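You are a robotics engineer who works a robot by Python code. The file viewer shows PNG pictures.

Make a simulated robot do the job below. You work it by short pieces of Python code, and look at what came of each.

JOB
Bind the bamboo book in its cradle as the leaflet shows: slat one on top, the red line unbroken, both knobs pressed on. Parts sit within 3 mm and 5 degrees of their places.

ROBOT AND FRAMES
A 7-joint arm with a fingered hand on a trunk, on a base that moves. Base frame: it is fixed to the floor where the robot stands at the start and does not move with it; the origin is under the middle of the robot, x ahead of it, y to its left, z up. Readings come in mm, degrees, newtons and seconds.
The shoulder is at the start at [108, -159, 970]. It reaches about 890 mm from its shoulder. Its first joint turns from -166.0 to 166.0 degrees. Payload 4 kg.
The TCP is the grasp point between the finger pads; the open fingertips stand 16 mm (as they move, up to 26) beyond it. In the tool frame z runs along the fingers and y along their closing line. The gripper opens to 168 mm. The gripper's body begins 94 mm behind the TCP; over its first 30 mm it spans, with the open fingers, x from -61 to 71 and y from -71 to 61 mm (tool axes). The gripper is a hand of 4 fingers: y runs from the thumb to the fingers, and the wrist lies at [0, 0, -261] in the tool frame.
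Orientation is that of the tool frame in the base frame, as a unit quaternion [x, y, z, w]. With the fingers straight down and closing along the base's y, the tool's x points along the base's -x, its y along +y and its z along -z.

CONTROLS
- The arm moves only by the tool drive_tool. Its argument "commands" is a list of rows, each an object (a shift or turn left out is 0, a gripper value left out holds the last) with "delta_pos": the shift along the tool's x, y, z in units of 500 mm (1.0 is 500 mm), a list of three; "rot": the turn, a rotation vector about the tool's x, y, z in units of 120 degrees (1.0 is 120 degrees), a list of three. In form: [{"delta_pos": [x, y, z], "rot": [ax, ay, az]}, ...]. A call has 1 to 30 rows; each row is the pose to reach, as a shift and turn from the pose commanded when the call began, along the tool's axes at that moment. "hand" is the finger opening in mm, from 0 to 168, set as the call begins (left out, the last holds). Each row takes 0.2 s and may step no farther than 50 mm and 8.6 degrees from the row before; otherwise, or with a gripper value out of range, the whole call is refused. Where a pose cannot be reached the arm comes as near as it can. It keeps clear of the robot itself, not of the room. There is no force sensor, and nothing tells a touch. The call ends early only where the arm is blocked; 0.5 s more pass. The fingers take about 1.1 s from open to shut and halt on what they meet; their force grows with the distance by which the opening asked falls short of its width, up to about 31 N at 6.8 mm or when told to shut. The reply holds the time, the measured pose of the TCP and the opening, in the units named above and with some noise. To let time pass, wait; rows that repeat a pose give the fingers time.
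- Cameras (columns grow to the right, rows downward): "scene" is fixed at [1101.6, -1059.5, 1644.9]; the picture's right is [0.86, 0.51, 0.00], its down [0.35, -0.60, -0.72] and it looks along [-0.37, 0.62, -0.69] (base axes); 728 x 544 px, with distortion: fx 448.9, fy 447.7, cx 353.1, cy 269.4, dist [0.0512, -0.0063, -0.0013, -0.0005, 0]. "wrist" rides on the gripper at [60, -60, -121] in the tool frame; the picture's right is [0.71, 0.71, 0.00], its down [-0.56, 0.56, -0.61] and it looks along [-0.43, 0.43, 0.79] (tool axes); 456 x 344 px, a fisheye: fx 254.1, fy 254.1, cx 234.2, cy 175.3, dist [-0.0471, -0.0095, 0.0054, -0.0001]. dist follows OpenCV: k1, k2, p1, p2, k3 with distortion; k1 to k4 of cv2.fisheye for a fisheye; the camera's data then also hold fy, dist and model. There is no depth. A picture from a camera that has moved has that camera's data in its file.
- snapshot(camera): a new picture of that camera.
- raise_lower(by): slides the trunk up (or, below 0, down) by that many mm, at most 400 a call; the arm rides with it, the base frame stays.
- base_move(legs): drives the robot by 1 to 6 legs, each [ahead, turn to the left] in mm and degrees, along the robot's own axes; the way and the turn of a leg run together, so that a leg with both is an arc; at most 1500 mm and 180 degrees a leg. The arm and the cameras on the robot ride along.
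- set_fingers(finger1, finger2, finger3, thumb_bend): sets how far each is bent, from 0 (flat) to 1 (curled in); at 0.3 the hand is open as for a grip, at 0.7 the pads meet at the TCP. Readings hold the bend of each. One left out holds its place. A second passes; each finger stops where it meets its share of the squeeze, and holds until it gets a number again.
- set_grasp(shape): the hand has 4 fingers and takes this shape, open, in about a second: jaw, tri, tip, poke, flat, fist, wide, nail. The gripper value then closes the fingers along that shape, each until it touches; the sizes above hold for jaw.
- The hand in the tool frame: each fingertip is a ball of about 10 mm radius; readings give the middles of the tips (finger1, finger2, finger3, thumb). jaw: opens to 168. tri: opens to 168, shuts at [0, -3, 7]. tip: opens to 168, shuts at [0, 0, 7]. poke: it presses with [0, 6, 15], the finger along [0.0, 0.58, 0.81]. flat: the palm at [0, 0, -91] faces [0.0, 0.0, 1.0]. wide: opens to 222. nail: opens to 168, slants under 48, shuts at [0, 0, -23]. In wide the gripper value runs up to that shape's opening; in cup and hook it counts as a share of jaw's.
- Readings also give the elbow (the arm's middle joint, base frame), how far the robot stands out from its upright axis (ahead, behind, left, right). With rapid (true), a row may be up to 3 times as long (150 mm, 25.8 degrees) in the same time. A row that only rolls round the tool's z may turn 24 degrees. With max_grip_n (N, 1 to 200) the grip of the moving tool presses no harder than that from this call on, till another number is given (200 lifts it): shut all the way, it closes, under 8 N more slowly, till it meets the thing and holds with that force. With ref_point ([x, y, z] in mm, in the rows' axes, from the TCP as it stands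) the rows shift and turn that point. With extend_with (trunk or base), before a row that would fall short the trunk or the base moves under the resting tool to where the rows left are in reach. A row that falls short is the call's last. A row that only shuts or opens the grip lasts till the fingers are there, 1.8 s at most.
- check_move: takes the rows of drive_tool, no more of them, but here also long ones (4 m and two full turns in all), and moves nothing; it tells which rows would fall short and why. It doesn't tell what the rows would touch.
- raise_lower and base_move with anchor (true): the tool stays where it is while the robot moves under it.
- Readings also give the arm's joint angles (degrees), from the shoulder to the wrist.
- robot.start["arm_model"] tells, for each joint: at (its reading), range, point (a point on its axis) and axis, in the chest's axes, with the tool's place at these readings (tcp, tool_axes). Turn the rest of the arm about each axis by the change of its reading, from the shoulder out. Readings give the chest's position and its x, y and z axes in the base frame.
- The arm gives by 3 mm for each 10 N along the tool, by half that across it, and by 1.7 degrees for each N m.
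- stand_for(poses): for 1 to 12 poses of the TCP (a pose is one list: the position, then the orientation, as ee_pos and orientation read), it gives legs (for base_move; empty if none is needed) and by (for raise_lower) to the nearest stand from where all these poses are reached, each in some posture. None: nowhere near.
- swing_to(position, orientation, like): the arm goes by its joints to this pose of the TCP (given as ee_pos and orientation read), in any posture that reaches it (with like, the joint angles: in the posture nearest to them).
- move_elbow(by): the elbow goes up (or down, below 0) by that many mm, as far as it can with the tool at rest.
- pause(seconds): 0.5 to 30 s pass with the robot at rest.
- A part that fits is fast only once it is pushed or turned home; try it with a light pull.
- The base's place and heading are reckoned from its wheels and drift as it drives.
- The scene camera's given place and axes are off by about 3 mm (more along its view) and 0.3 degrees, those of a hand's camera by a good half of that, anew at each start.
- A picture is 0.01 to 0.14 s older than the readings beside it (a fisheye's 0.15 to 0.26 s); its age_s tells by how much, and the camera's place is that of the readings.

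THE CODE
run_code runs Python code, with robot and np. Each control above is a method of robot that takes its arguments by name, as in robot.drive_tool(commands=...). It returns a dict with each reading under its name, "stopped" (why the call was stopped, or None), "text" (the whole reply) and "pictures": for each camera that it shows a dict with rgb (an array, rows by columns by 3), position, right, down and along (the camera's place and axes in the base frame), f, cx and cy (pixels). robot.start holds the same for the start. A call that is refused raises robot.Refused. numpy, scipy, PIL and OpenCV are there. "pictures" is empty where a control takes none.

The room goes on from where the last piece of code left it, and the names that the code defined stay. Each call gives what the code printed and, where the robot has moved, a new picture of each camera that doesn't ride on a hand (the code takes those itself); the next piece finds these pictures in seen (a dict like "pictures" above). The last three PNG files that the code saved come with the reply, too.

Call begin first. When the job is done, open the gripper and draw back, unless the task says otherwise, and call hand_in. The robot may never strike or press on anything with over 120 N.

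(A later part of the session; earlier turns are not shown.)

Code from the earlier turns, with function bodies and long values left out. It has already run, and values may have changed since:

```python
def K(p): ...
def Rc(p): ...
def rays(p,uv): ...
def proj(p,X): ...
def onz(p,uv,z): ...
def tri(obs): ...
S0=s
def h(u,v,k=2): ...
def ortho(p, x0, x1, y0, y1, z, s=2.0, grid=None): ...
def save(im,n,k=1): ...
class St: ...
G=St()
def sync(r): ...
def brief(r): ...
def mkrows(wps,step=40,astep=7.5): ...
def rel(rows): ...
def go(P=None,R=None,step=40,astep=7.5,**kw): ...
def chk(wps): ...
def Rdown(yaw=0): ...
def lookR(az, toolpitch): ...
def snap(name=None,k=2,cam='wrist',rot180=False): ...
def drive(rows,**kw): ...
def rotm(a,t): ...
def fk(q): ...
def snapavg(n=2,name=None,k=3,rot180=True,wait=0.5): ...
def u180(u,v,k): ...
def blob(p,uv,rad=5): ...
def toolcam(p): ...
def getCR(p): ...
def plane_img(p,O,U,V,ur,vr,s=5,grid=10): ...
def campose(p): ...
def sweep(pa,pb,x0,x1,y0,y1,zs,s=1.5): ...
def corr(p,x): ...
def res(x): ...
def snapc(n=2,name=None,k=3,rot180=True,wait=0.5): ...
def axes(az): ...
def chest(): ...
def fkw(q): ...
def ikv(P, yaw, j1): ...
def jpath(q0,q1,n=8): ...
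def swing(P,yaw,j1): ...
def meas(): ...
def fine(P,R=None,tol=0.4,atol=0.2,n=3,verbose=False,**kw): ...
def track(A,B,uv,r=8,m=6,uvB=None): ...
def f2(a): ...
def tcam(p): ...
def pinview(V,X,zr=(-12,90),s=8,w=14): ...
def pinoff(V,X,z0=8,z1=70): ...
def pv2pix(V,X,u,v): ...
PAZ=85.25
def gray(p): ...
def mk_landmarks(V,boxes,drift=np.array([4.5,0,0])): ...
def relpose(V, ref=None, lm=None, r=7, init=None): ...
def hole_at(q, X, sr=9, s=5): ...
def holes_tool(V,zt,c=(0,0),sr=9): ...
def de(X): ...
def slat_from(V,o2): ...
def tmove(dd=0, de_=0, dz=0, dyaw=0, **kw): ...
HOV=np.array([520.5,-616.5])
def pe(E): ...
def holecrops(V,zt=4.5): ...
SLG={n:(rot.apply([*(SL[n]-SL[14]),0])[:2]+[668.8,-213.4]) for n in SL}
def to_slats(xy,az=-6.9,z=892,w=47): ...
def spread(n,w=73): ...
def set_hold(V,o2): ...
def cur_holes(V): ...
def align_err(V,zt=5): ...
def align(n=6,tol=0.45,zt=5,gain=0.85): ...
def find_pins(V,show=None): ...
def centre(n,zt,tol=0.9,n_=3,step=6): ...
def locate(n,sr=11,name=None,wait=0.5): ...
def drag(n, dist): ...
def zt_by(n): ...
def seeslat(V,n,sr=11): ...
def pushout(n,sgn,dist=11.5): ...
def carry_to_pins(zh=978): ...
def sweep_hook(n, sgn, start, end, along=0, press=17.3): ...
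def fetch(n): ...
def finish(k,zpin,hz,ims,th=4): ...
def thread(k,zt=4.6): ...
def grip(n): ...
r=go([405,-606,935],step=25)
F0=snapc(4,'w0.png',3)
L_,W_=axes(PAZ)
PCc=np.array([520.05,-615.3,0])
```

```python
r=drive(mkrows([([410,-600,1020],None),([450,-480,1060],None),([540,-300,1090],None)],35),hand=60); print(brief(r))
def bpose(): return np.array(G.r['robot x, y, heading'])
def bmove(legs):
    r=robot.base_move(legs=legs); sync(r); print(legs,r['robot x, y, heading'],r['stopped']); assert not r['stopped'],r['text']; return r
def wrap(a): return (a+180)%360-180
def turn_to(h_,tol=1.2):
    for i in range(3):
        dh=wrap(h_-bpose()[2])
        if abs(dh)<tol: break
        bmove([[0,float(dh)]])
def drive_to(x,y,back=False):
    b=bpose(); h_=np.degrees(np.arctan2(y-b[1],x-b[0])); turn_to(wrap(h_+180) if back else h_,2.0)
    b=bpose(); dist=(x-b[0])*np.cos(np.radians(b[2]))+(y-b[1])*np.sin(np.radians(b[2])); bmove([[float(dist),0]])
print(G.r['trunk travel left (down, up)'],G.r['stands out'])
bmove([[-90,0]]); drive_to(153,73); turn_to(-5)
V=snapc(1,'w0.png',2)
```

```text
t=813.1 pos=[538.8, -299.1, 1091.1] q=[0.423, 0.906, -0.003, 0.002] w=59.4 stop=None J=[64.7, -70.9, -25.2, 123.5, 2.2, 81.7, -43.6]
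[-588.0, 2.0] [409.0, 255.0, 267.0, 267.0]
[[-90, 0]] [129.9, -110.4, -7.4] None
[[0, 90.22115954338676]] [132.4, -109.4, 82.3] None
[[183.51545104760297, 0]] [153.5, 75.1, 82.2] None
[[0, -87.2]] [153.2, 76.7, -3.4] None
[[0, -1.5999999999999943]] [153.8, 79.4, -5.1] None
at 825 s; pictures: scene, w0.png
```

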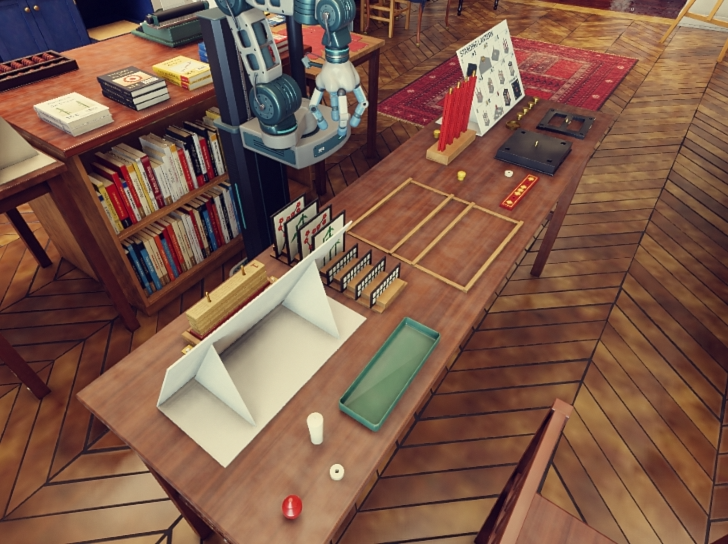

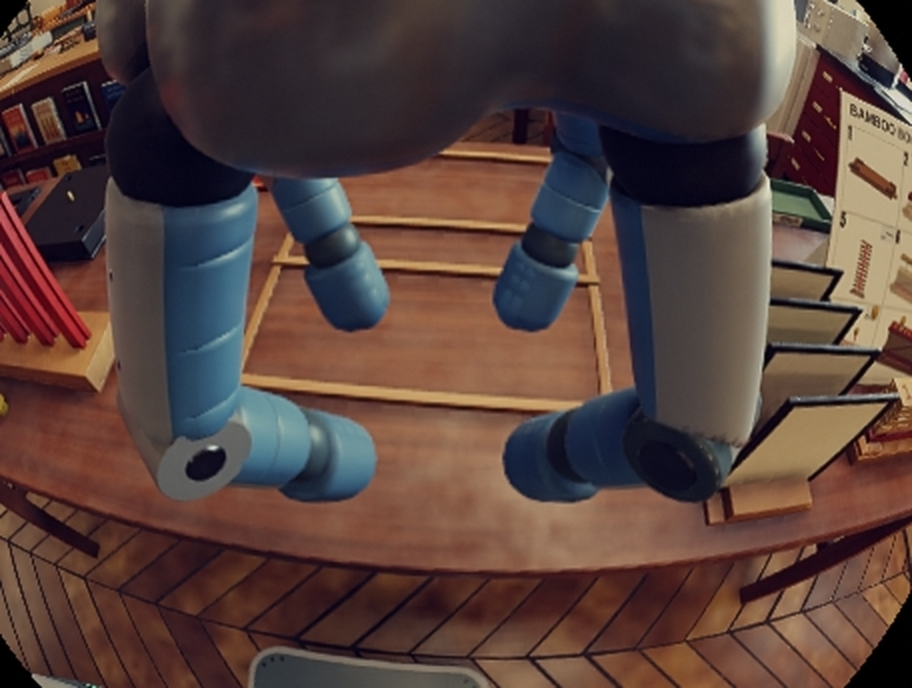

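```python
def edge_dist(V,pts,k=2):
    X=onz(V,[u180(u,v,k) for u,v in pts],850)[:,:2]; b=bpose(); c=X.mean(0); t=np.linalg.svd(X-c)[2][0]; n=np.array([t[1],-t[0]]); n*=np.sign(n@(c-b[:2]))
    print(X,'normal az',np.degrees(np.arctan2(n[1],n[0])),'dist',n@(c-b[:2])); return n@(c-b[:2])
D=edge_dist(V,[(100,506),(250,551),(450,571),(650,563),(800,534)])
assert 300<D<350
bmove([[float(D-240),0]]); print(G.r['text'])
```

```text
[[ 498.2  211.1]
 [ 476.7   56.1]
 [ 464.9  -93. ]
 [ 453.4 -243.1]
 [ 444.1 -399.1]] normal az -4.947613393248657 dist 327.40265185507036
[[87.40265185507036, 0]] [242.7, 65.5, -5.2] None
t: 826.2
ee_pos: [567.0, -95.5, 1090.4]
orientation: [0.404, 0.915, 0.0, 0.002]
width: 59.4
shape: jaw
bend: [0.56, 0.56, 0.56, 0.56]
fingertips: [[39.0, 0.2, 6.8], [0.6, 39.0, 6.2], [-38.6, -0.2, 5.7], [-0.3, -39.4, 7.3]]
joint angles: [65.1, -70.2, -25.1, 123.4, 0.7, 81.6, -43.2]
elbow: [281.0, -94.1, 1358.3]
trunk travel left (down, up): [-589.0, 1.0]
robot x, y, heading: [242.7, 65.5, -5.2]
stands out: [407.0, 255.0, 267.0, 267.0]
chest position: [240.9, 67.7, 1104.1]
chest axes: [[0.9958, -0.0911, 0.0015], [0.0911, 0.9958, 0.0], [-0.0015, 0.0001, 1.0]]
at 826 s; pictures: scene
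```

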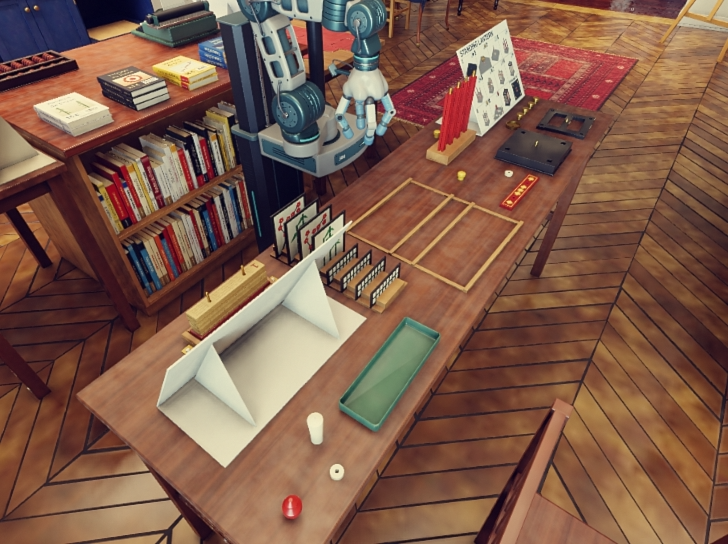

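```python
G.r=robot.pause(seconds=0.5); sync(G.r); G.P=G.P-[0,0,1]; 
r=go([600,100,1050],Rdown(20),hand=168); LV0=snapc(2,'w0.png',2.5); print(brief(G.r))
r=go([760,120,990],Rdown(-10)); LV1=snapc(2,'w1.png',2.5); print(brief(G.r))
```

```text
t=829.9 pos=[598.8, 99.3, 1051.8] q=[-0.174, 0.985, -0.001, 0.001] w=167.0 stop=None J=[40.2, -86.1, -18.1, 125.7, 0.4, 72.3, -69.6]
t=831.9 pos=[759.6, 118.3, 990.7] q=[0.086, 0.996, 0.001, -0.001] w=167.0 stop=None J=[31.4, -61.8, 12.0, 105.8, -0.4, 62.3, -54.6]
at 832 s; pictures: scene, w0.png, w1.png
```

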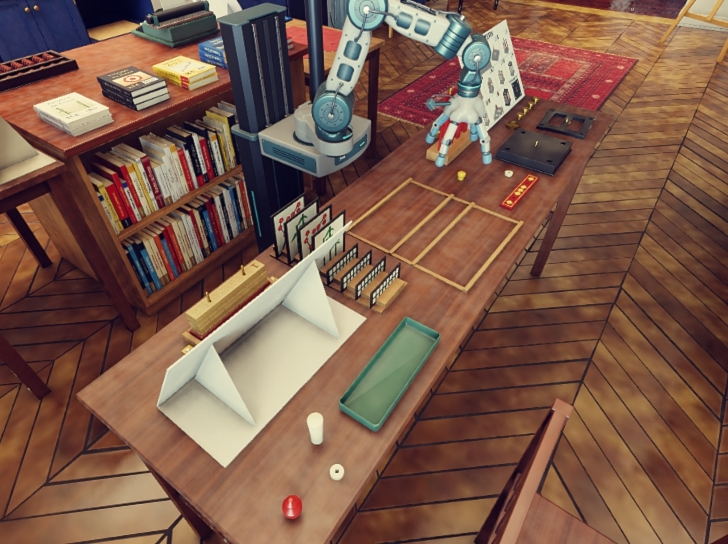

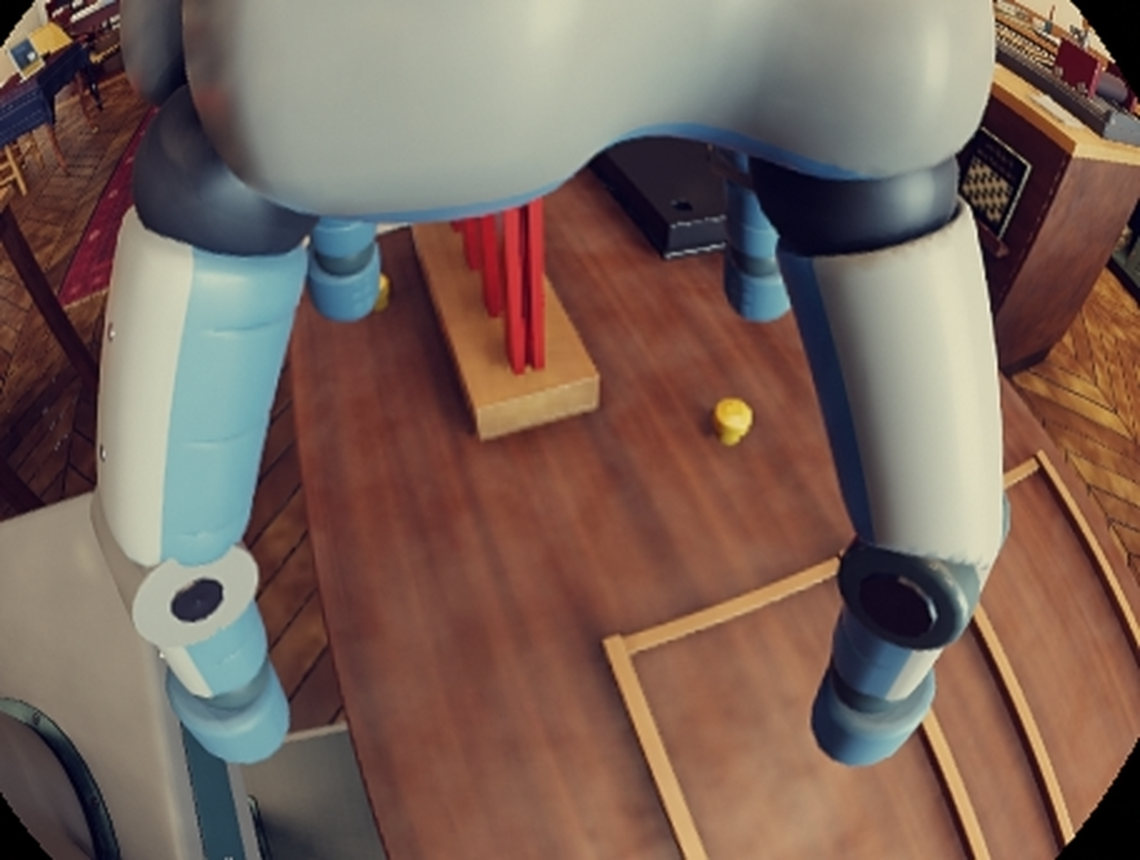

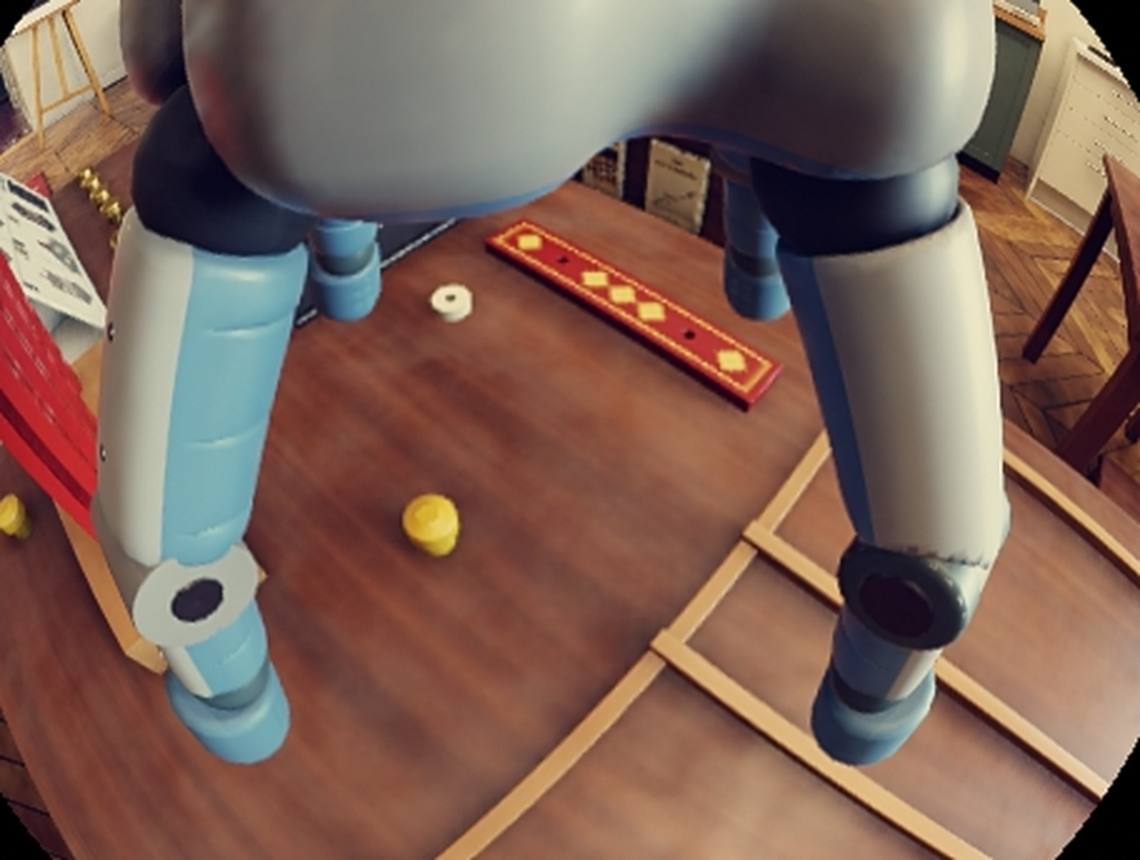

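```python
U5=lambda u,v:u180(u,v,2.5)
print('cover holes',onz(LV1,[U5(563,260),U5(689,335)],858),onz(LV1,[U5(563,260),U5(689,335)],856))
print('ring',onz(LV1,[U5(451,298)],858))
print('knob top',tri([(LV0,U5(733,412)),(LV1,U5(431,513))]),'foot',tri([(LV0,U5(732,434)),(LV1,U5(438,540))]))
print('knob2',tri([(LV0,U5(380,288)),(LV1,U5(10,510))]),onz(LV1,[U5(20,528)],850))
print('rack',onz(LV0,[U5(482,440),U5(598,408)],850),tri([(LV0,U5(477,407)),(LV1,U5(160,650))]))
print('post feet',onz(LV0,[U5(527,372),U5(498,316),U5(478,268)],880))
print('post tops',[onz(S0,[h(*uv)],z) for uv in [(901,178),(948,146)] for z in (1050,1080,1110)])
print('black',onz(LV0,[U5(665,258),U5(722,247)],850),onz(LV1,[U5(300,325),U5(455,222)],850))
```

```text
cover holes [[962.5 253.9 858. ]
 [947.9 154.7 858. ]] [[964.6 255.3 856. ]
 [949.9 155.4 856. ]]
ring [[892.6 289.  858. ]]
knob top (array([772.8, 195.5, 862. ]), [0.13, 0.13]) foot (array([766.1, 185.5, 855.8]), [1.18, 1.18])
knob2 (array([596.7, 401.4, 873. ]), [1.91, 1.91]) [[589.2 414.1 850. ]]
rack [[621.6 250.8 850. ]
 [699.6 243.2 850. ]] (array([628. , 268.8, 850.3]), [6.34, 6.34])
post feet [[660.2 266.3 880. ]
 [662.7 321.7 880. ]
 [668.4 377.5 880. ]]
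post tops [array([[ 622.6,  362.7, 1050. ]]), array([[ 646.7,  291. , 1080. ]]), array([[ 670.9,  219.3, 1110. ]]), array([[ 641.4,  527.8, 1050. ]]), array([[ 664.6,  447.8, 1080. ]]), array([[ 687.8,  367.7, 1110. ]])]
black [[826.2 362.9 850. ]
 [883.7 358.2 850. ]] [[825.8 364.5 850. ]
 [965.3 352.3 850. ]]
at 832 s; pictures: none, as the robot has not moved
```

```python
r=go([850,220,960],Rdown(-20),hand=70); r=go([885,275,915],Rdown(-5),step=25); RVa=snapc(3,'w0.png',2.5); print(brief(G.r))
r=go([892,286,905],Rdown(-50),step=25); RVb=snapc(3,'w1.png',2.5); print(brief(G.r))
```

```text
t=835.0 pos=[885.1, 276.3, 917.7] q=[0.045, 0.999, 0.001, -0.001] w=70.2 stop=None J=[8.1, -43.8, 46.0, 67.7, -0.5, 66.4, -53.8]
t=837.0 pos=[890.9, 286.3, 907.2] q=[0.421, 0.907, 0.0, -0.002] w=70.2 stop=None J=[2.4, -37.4, 46.8, 68.3, -0.5, 65.0, -10.0]
at 837 s; pictures: scene, w0.png, w1.png
```

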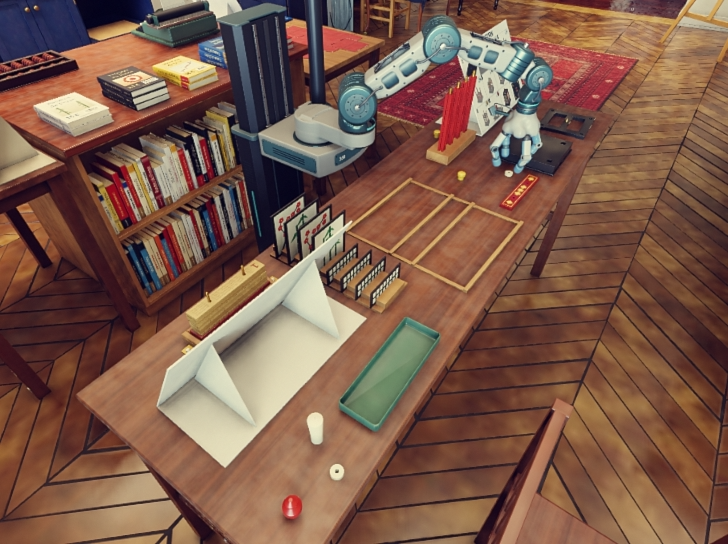

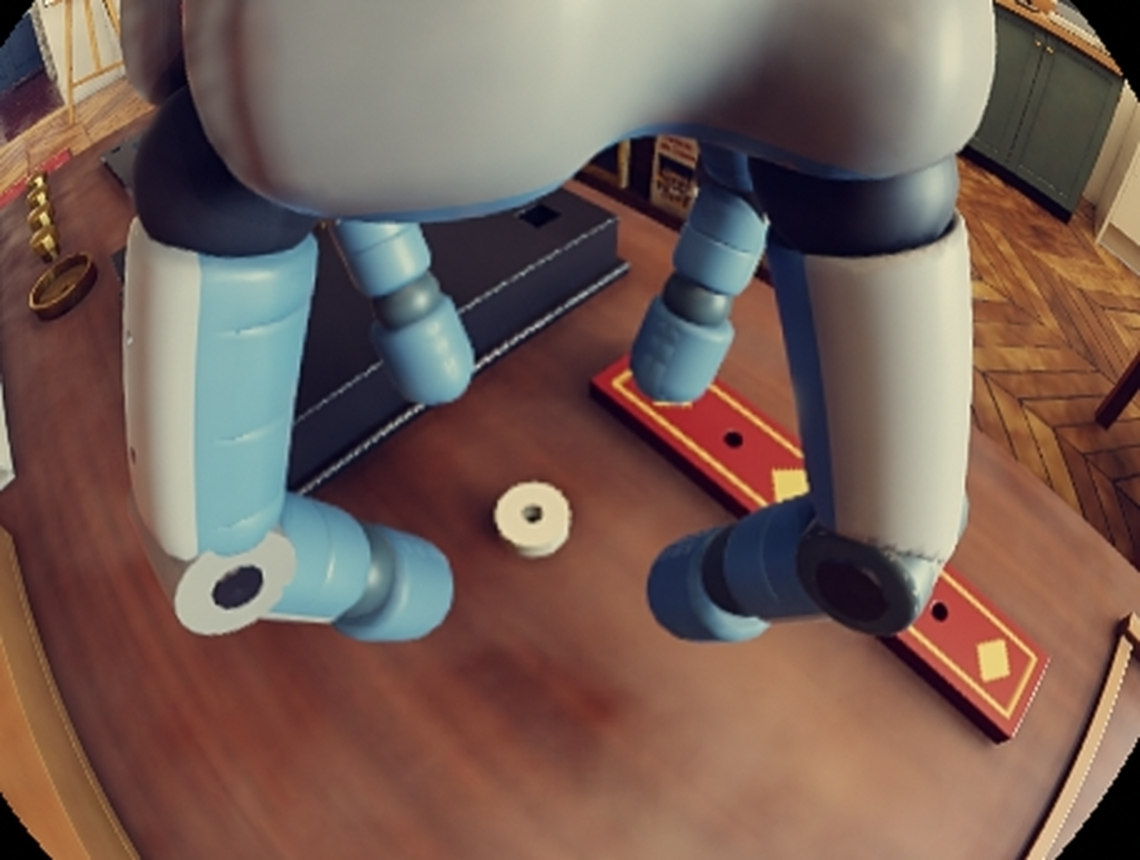

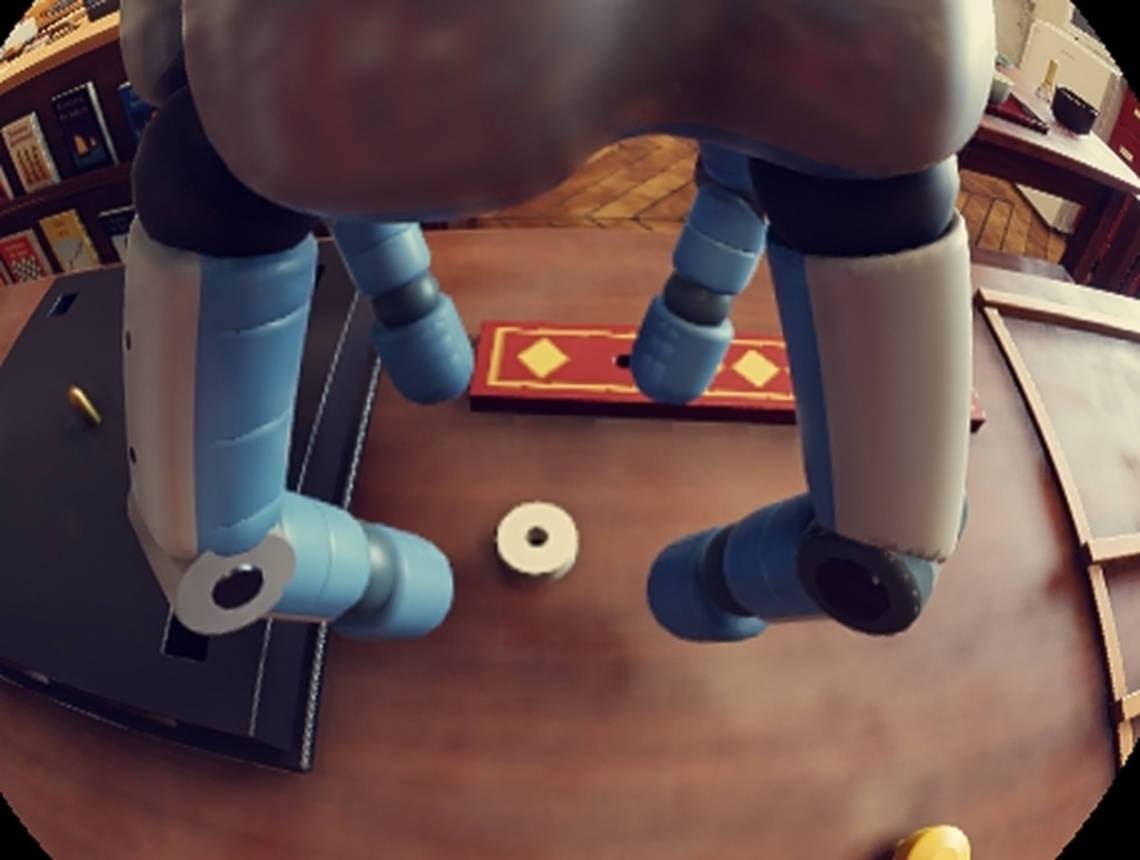

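```python
print('ring',tri([(RVa,U5(533,514)),(RVb,U5(537.5,537)),(LV1,U5(451,298))]))
print('cover hole',tri([(RVa,U5(733,439)),(LV1,U5(563,260))]),tri([(RVa,U5(940,611)),(LV1,U5(689,335))]))
print('cover corner',tri([(RVa,U5(590,380)),(RVb,U5(471,394)),(LV1,U5(486,240))]),tri([(RVa,U5(591,395)),(RVb,U5(471,410)),(LV1,U5(488,251))]))
X=tri([(RVa,U5(533,514)),(RVb,U5(537.5,537)),(LV1,U5(451,298))])[0]
save(np.hstack([plane_img(V,X,[0,-1,0],[-1,0,0],(-20,20),(-20,20),14,2) for V in (RVa,RVb)]),'o.png')
```

```text
ring (array([893.4, 289.6, 856.7]), [0.6, 0.34, 0.36])
cover hole (array([959.6, 252.1, 860.5]), [0.14, 0.14]) (array([946.2, 154. , 860. ]), [0.23, 0.23])
cover corner (array([950. , 309.3, 858.6]), [0.27, 0.51, 0.77]) (array([952.3, 310.4, 847. ]), [0.27, 0.68, 0.83])
at 837 s; pictures: o.png
```

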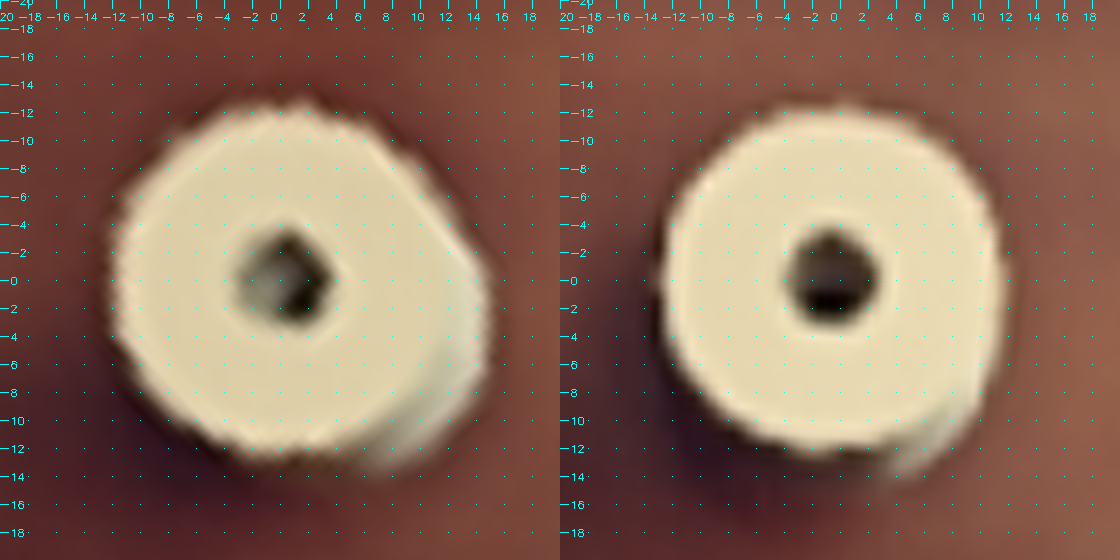

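```python
def ring_tool(V,zt,c=(0,0),sr=6):
    X,cc,dia=hole_at(tcam(V),np.array([c[0],c[1],zt]),sr); return X,cc,dia
def ring_centre(xy,ztop=857.7,zs=(890,878),yaw=-50,w=42):
    P=np.array(xy,float); dz=0
    for z in zs:
        go([*P,z-dz],Rdown(yaw),step=8,hand=w); V=snapc(2); zt=V['tcp'][0][2]-ztop
        X,cc,dia=ring_tool(V,zt); print(z,de(X),f2(cc),f2(dia),f2(V['tcp'][0]-G.P),f2(V['ee'][0]-G.P)); assert cc>0.75
        P=(G.P+G.R.apply(X))[:2]
    return P,V
P,V=ring_centre([893.4,289.6],zs=(890,878,875))
for z in (871.5,869.5,868):
    go([*P,z],step=3); V=snapc(1); X,cc,dia=ring_tool(V,V['tcp'][0][2]-857.7); print(z,de(X),f2(V['tcp'][0]-G.P),f2(V['ee'][0]-G.P))
    if V['tcp'][0][2]-G.P[2]+V['ee'][0][2]-G.P[2]>5: break
save(V['rgb'][::-1,::-1].copy(),'w0.png',2.5)
```

```text
890 [[1.91, -0.86, 33.93]] 0.96 6.33 [-1.8, -1.6, 1.63] [-1.2, -1.5, 0.8]
878 [[-0.74, 0.53, 20.98]] 0.97 6.51 [-0.35, -0.89, 0.68] [-1.42, -0.73, 2.3]
875 [[0.95, -0.6, 18.8]] 0.96 6.52 [-1.73, -0.98, 1.5] [-0.83, -0.74, 2.3]
871.5 [[-0.24, 0.98, 15.56]] [-0.32, -2.33, 1.76] [-0.01, -1.23, 3.5]
at 842 s; pictures: scene, w0.png
```

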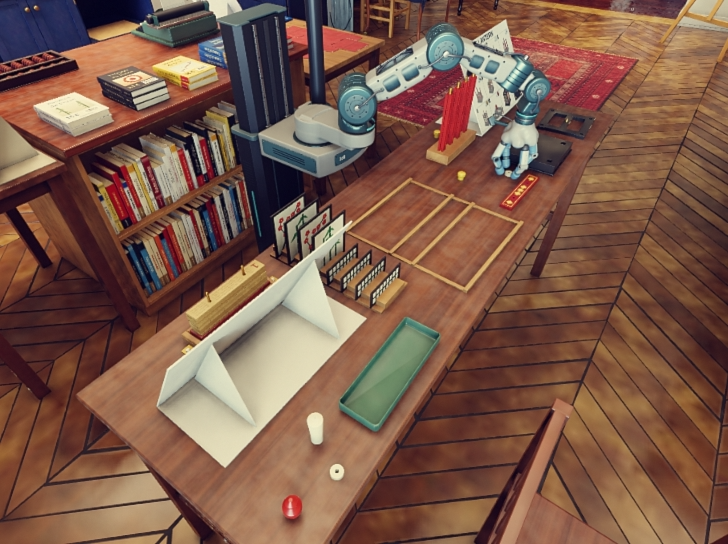

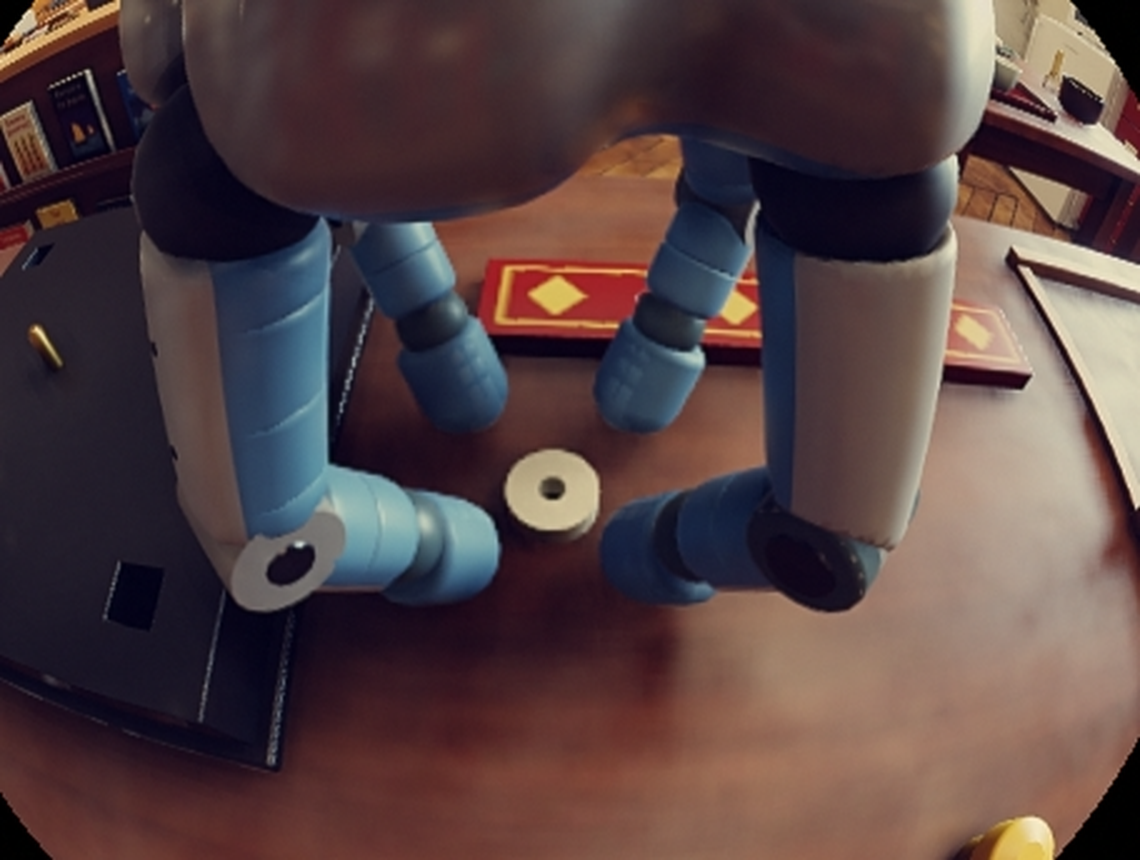

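```python
for z in (869,867.5,866.2):
    go([*P,z],step=3); V=snapc(1); X,cc,dia=ring_tool(V,12); print(z,de(X),f2(V['tcp'][0]-G.P),f2(V['ee'][0]-G.P),V['tips'][:,2])
r=go(hand=0,max_grip_n=5); G.r=robot.pause(seconds=1.0); print(G.r['width'],G.r['fingertips'])
V=snapc(2,'w0.png',2.5); X,cc,dia=ring_tool(V,12); print(de(X),cc,dia)
tmove(0,0,24,step=6); V=snapc(2,'w1.png',2.5); X,cc,dia=ring_tool(V,12); print(de(X),cc,dia,G.r['width'],G.r['fingertips'])
```

```text
869 [[-0.38, 1.54, 12.0]] [-0.92, -1.88, 1.4] [0.39, -1.93, 2.3] [6.4 5.6 5.6 6.8]
867.5 [[-0.42, 0.89, 12.0]] [-0.15, -2.38, 1.86] [-0.31, -1.43, 3.5] [6.4 5.6 5.6 6.8]
866.2 [[-0.59, 0.32, 12.0]] [-1.19, -0.83, 2.69] [-0.41, -0.13, 2.5] [6.4 5.6 5.6 6.8]
17.1 [[13.1, 0.0, 4.8], [0.3, 12.7, 4.1], [-11.9, 0.0, 3.1], [-0.1, -12.0, 4.7]]
[[0.21, 11.11, 12.0]] 0.4288051724433899 7.3699656
[[-1.46, -9.19, 12.0]] 0.4305700957775116 6.3265467 0.2 [[11.2, 0.8, 8.8], [0.1, 10.7, 8.4], [-10.9, -0.1, 7.8], [0.1, -9.7, 8.1]]
at 850 s; pictures: scene, w0.png, w1.png
```

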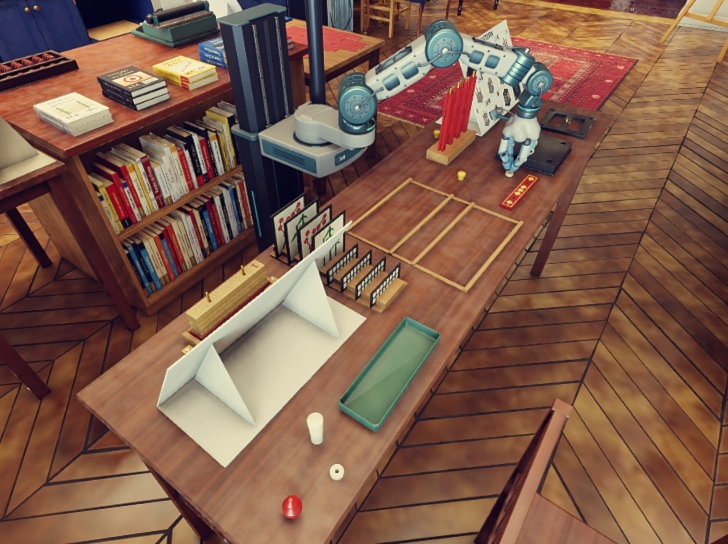

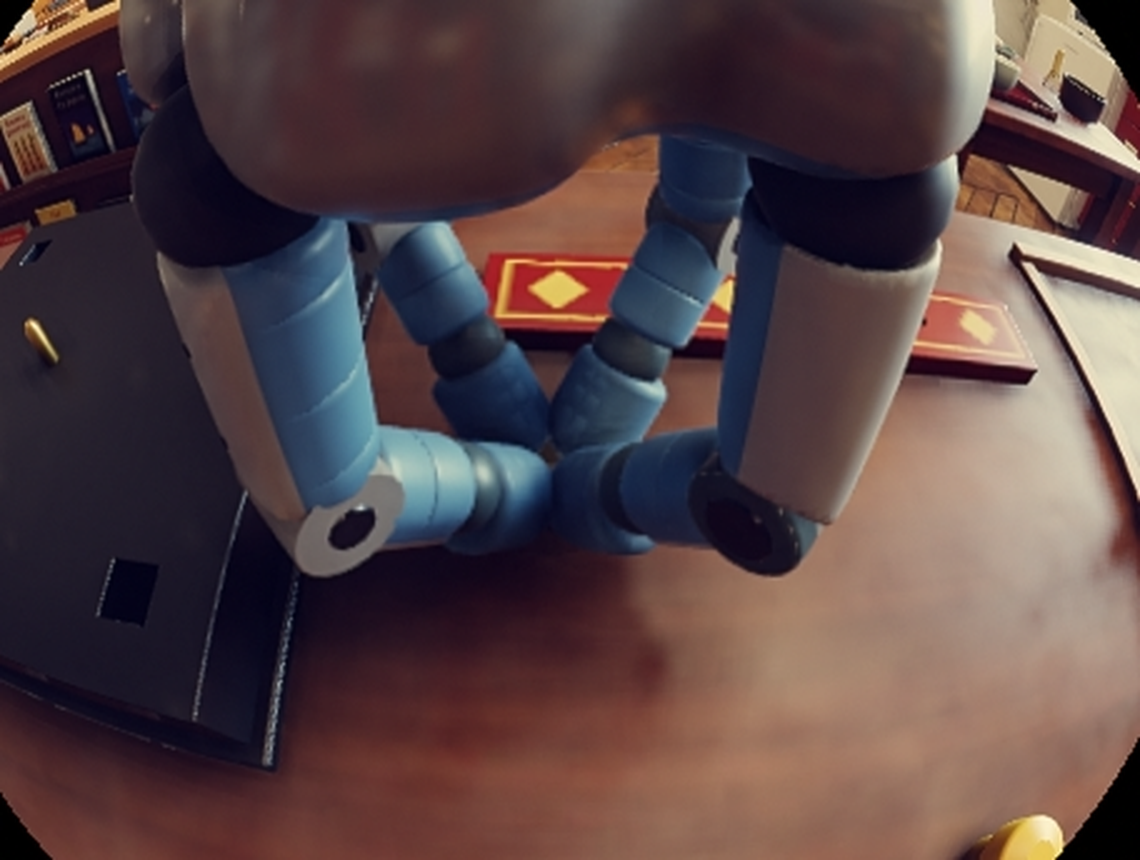

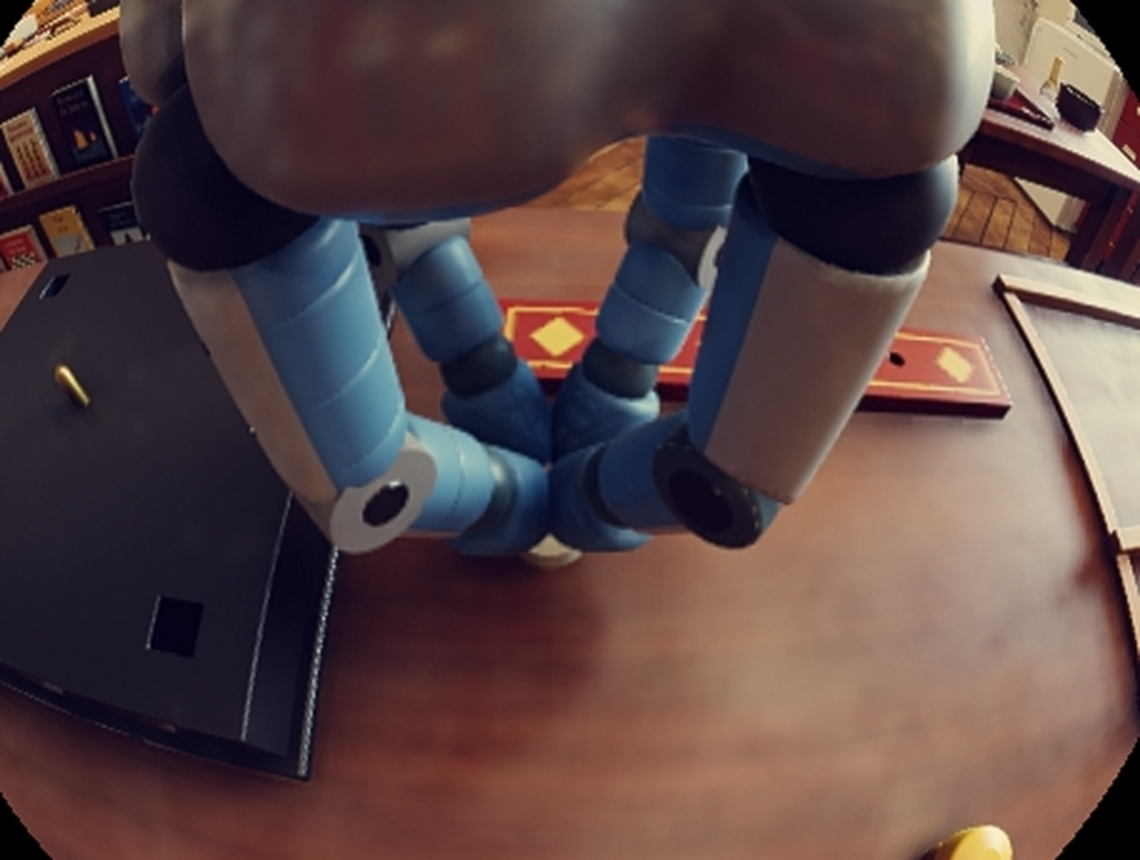

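```python
go([*G.P[:2],920],step=15,hand=60,max_grip_n=15)
V=snapc(2,'w1.png',2); print(brief(G.r))
save(ortho(V,780,1010,120,420,850,3,20),'o.png')
s=snap(cam='scene')
```

```text
t=851.2 pos=[893.5, 291.3, 920.6] q=[0.421, 0.907, 0.0, -0.002] w=60.5 stop=None J=[1.9, -37.2, 46.5, 65.7, -0.5, 67.9, -9.7]
at 851 s; pictures: scene, w1.png, o.png
```

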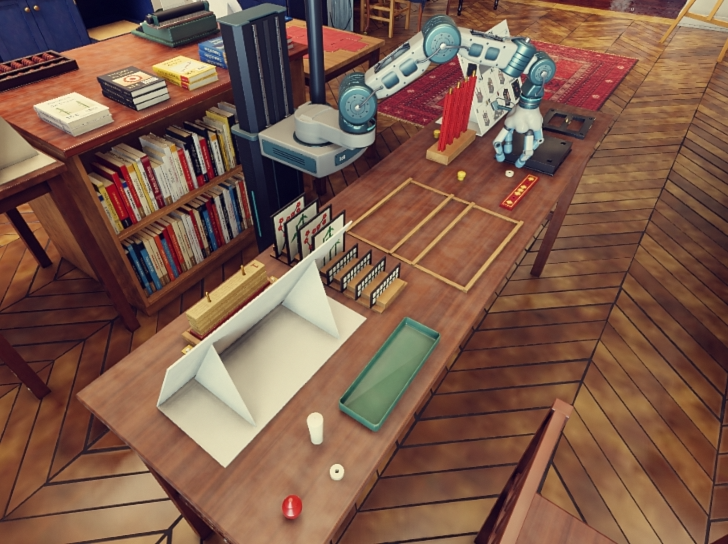

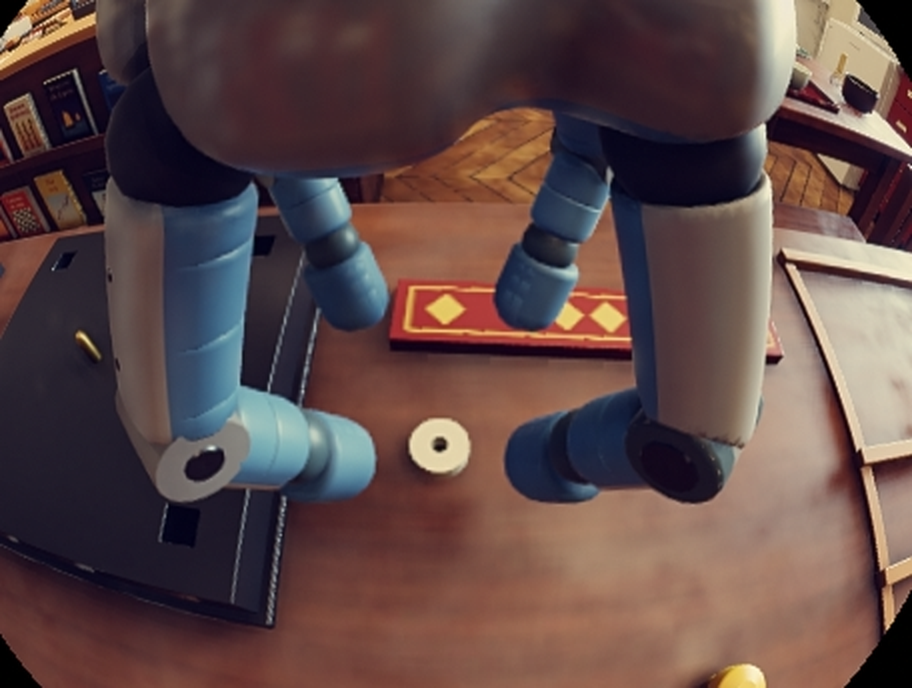

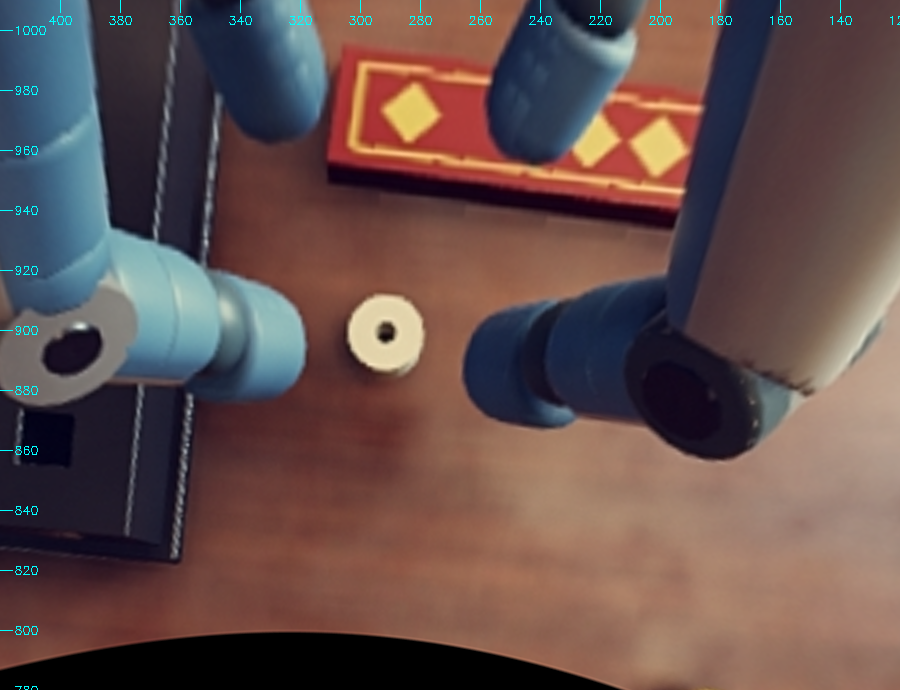

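```python
go([850,230,960],Rdown(-5),step=25)
r=robot.set_grasp(shape='nail'); G.r=r; print(r['fingertips'],r['bend'],r['width'])
for w in (48,34,24,12):
    r=go(hand=w,max_grip_n=30); r=robot.pause(seconds=0.5); print(w,r['width'],r['fingertips'],r['bend'])
    if w==34: V=snapc(2,'w1.png',2); S=snap(cam='scene')
print(brief(G.r))
save(S['rgb'][60:230,420:620],'o.png',4)
```

```text
[[116.4, 0.3, -6.4], [-0.4, 92.1, 6.8], [-118.9, 0.0, -8.2], [0.3, -92.3, 7.1]] [0.12, 0.31, 0.11, 0.3] 167.2
48 47.6 [[124.7, -0.2, -13.8], [0.4, 32.9, -23.1], [-125.7, 0.2, -13.0], [-0.5, -33.7, -21.3]] [0.04, 0.64, 0.04, 0.45]
34 33.1 [[124.7, 0.1, -12.8], [-0.4, 26.8, -23.7], [-124.4, 0.4, -13.0], [0.5, -24.9, -23.1]] [0.05, 0.69, 0.05, 0.45]
24 23.9 [[123.7, 0.1, -11.5], [-0.3, 20.9, -22.7], [-124.1, -0.6, -12.1], [0.0, -21.0, -24.2]] [0.05, 0.72, 0.05, 0.48]
12 12.8 [[124.9, 0.2, -12.9], [0.4, 14.6, -24.5], [-124.5, -0.7, -13.2], [-0.3, -16.4, -23.8]] [0.05, 0.75, 0.05, 0.53]
t=861.5 pos=[849.9, 228.0, 961.6] q=[0.044, 0.999, 0.001, 0.001] w=10.1 stop=None J=[14.9, -49.6, 32.9, 80.5, -0.3, 66.3, -55.1]
at 862 s; pictures: scene, w1.png, o.png
```

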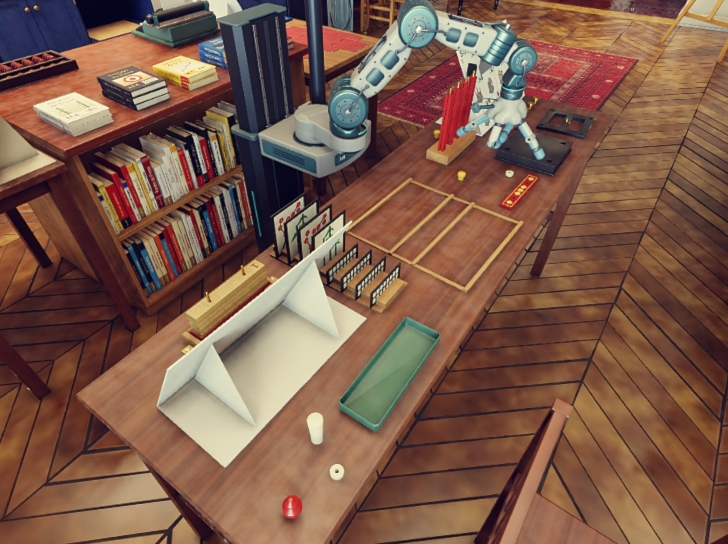

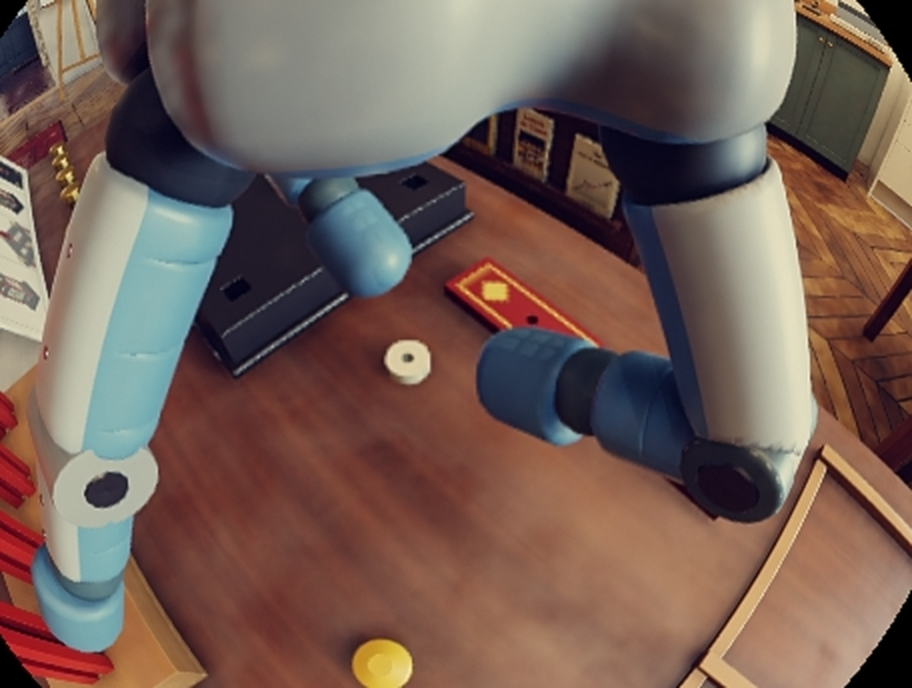

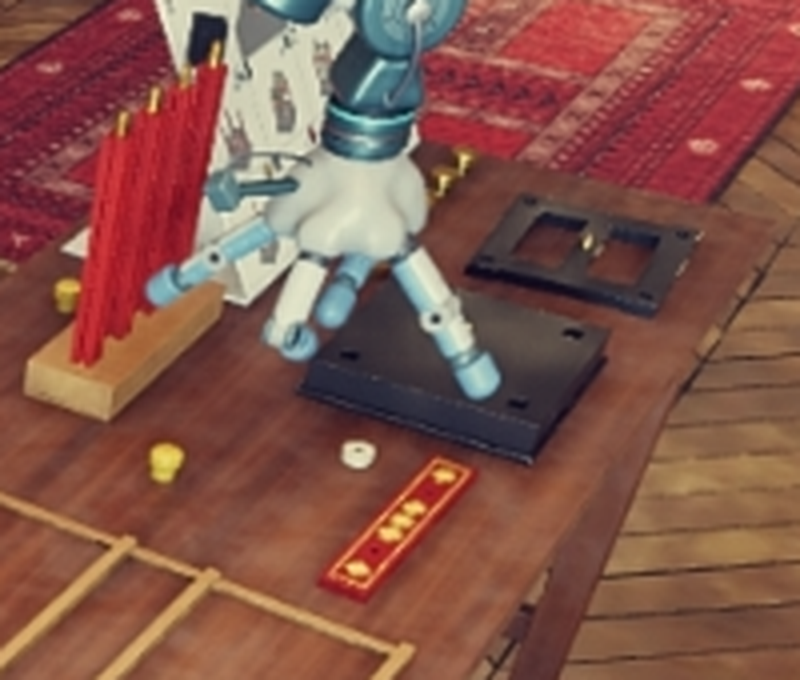

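```python
q=tcam(V)
im=plane_img(q,[0,0,0],[0,1,0],[0,0,1],(-120,80),(-90,20),4,10); 
im2=plane_img(q,[12,0,0],[0,1,0],[0,0,1],(-120,80),(-90,20),4,10)
save(np.vstack([im,im2]),'o.png')
save(ortho(V,700,1060,60,460,850,2,20),'o2.png')
```

```text
at 862 s; pictures: o.png, o2.png
```

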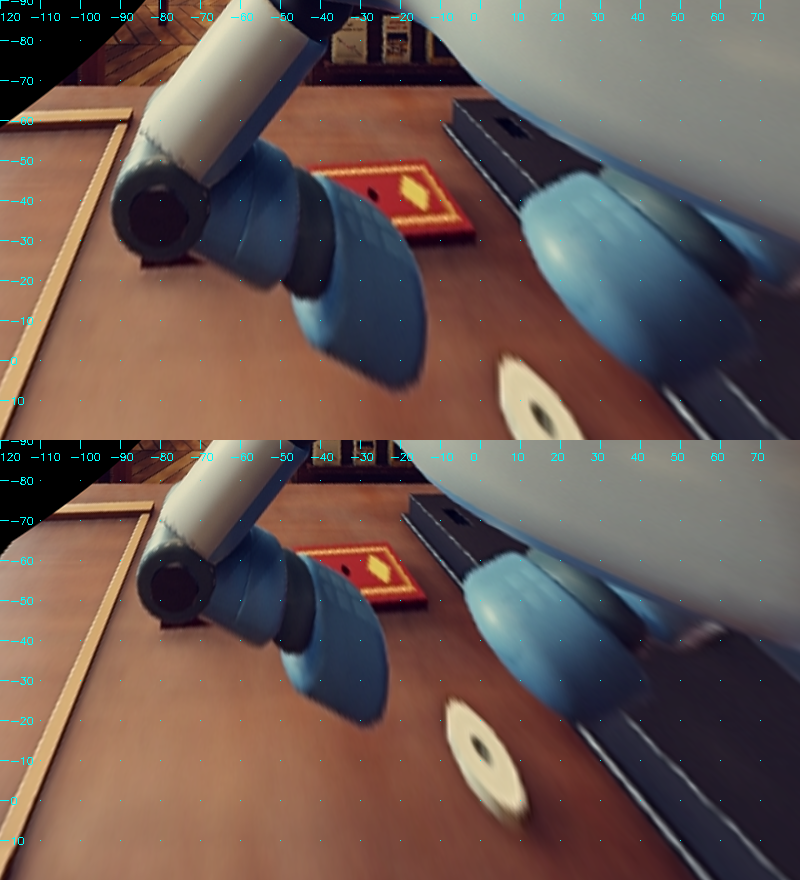

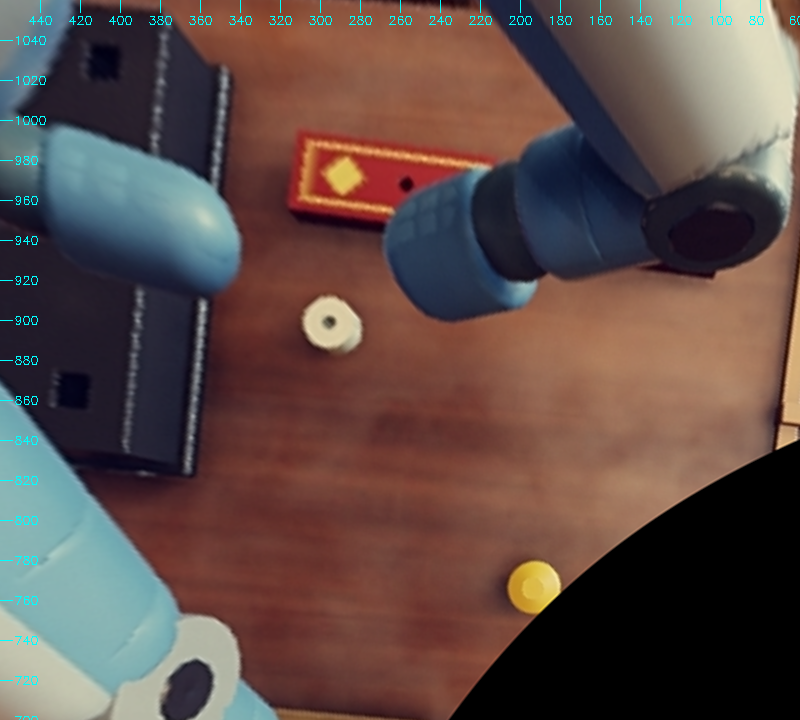

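```python
G.r=robot.set_grasp(shape='jaw')
go([893.4,289.6,915],Rdown(-50),step=25,hand=42,max_grip_n=10)
P,V=ring_centre((893.4,290.5))
print(P,brief(G.r)); save(V['rgb'][::-1,::-1].copy(),'w1.png',2)
```

```text
890 [[0.66, -1.81, 34.09]] 0.97 6.37 [-0.56, 0.0, 1.79] [0.4, 0.1, 3.0]
878 [[0.53, 0.07, 21.54]] 0.96 6.35 [0.32, -0.05, 1.24] [0.84, -1.29, 1.3]
[895.2 291.5] t=867.8 pos=[896.1, 289.7, 879.3] q=[0.422, 0.907, 0.001, -0.001] w=41.6 stop=None J=[2.8, -38.2, 50.9, 66.7, -0.3, 62.4, -9.5]
at 868 s; pictures: scene, w1.png
```

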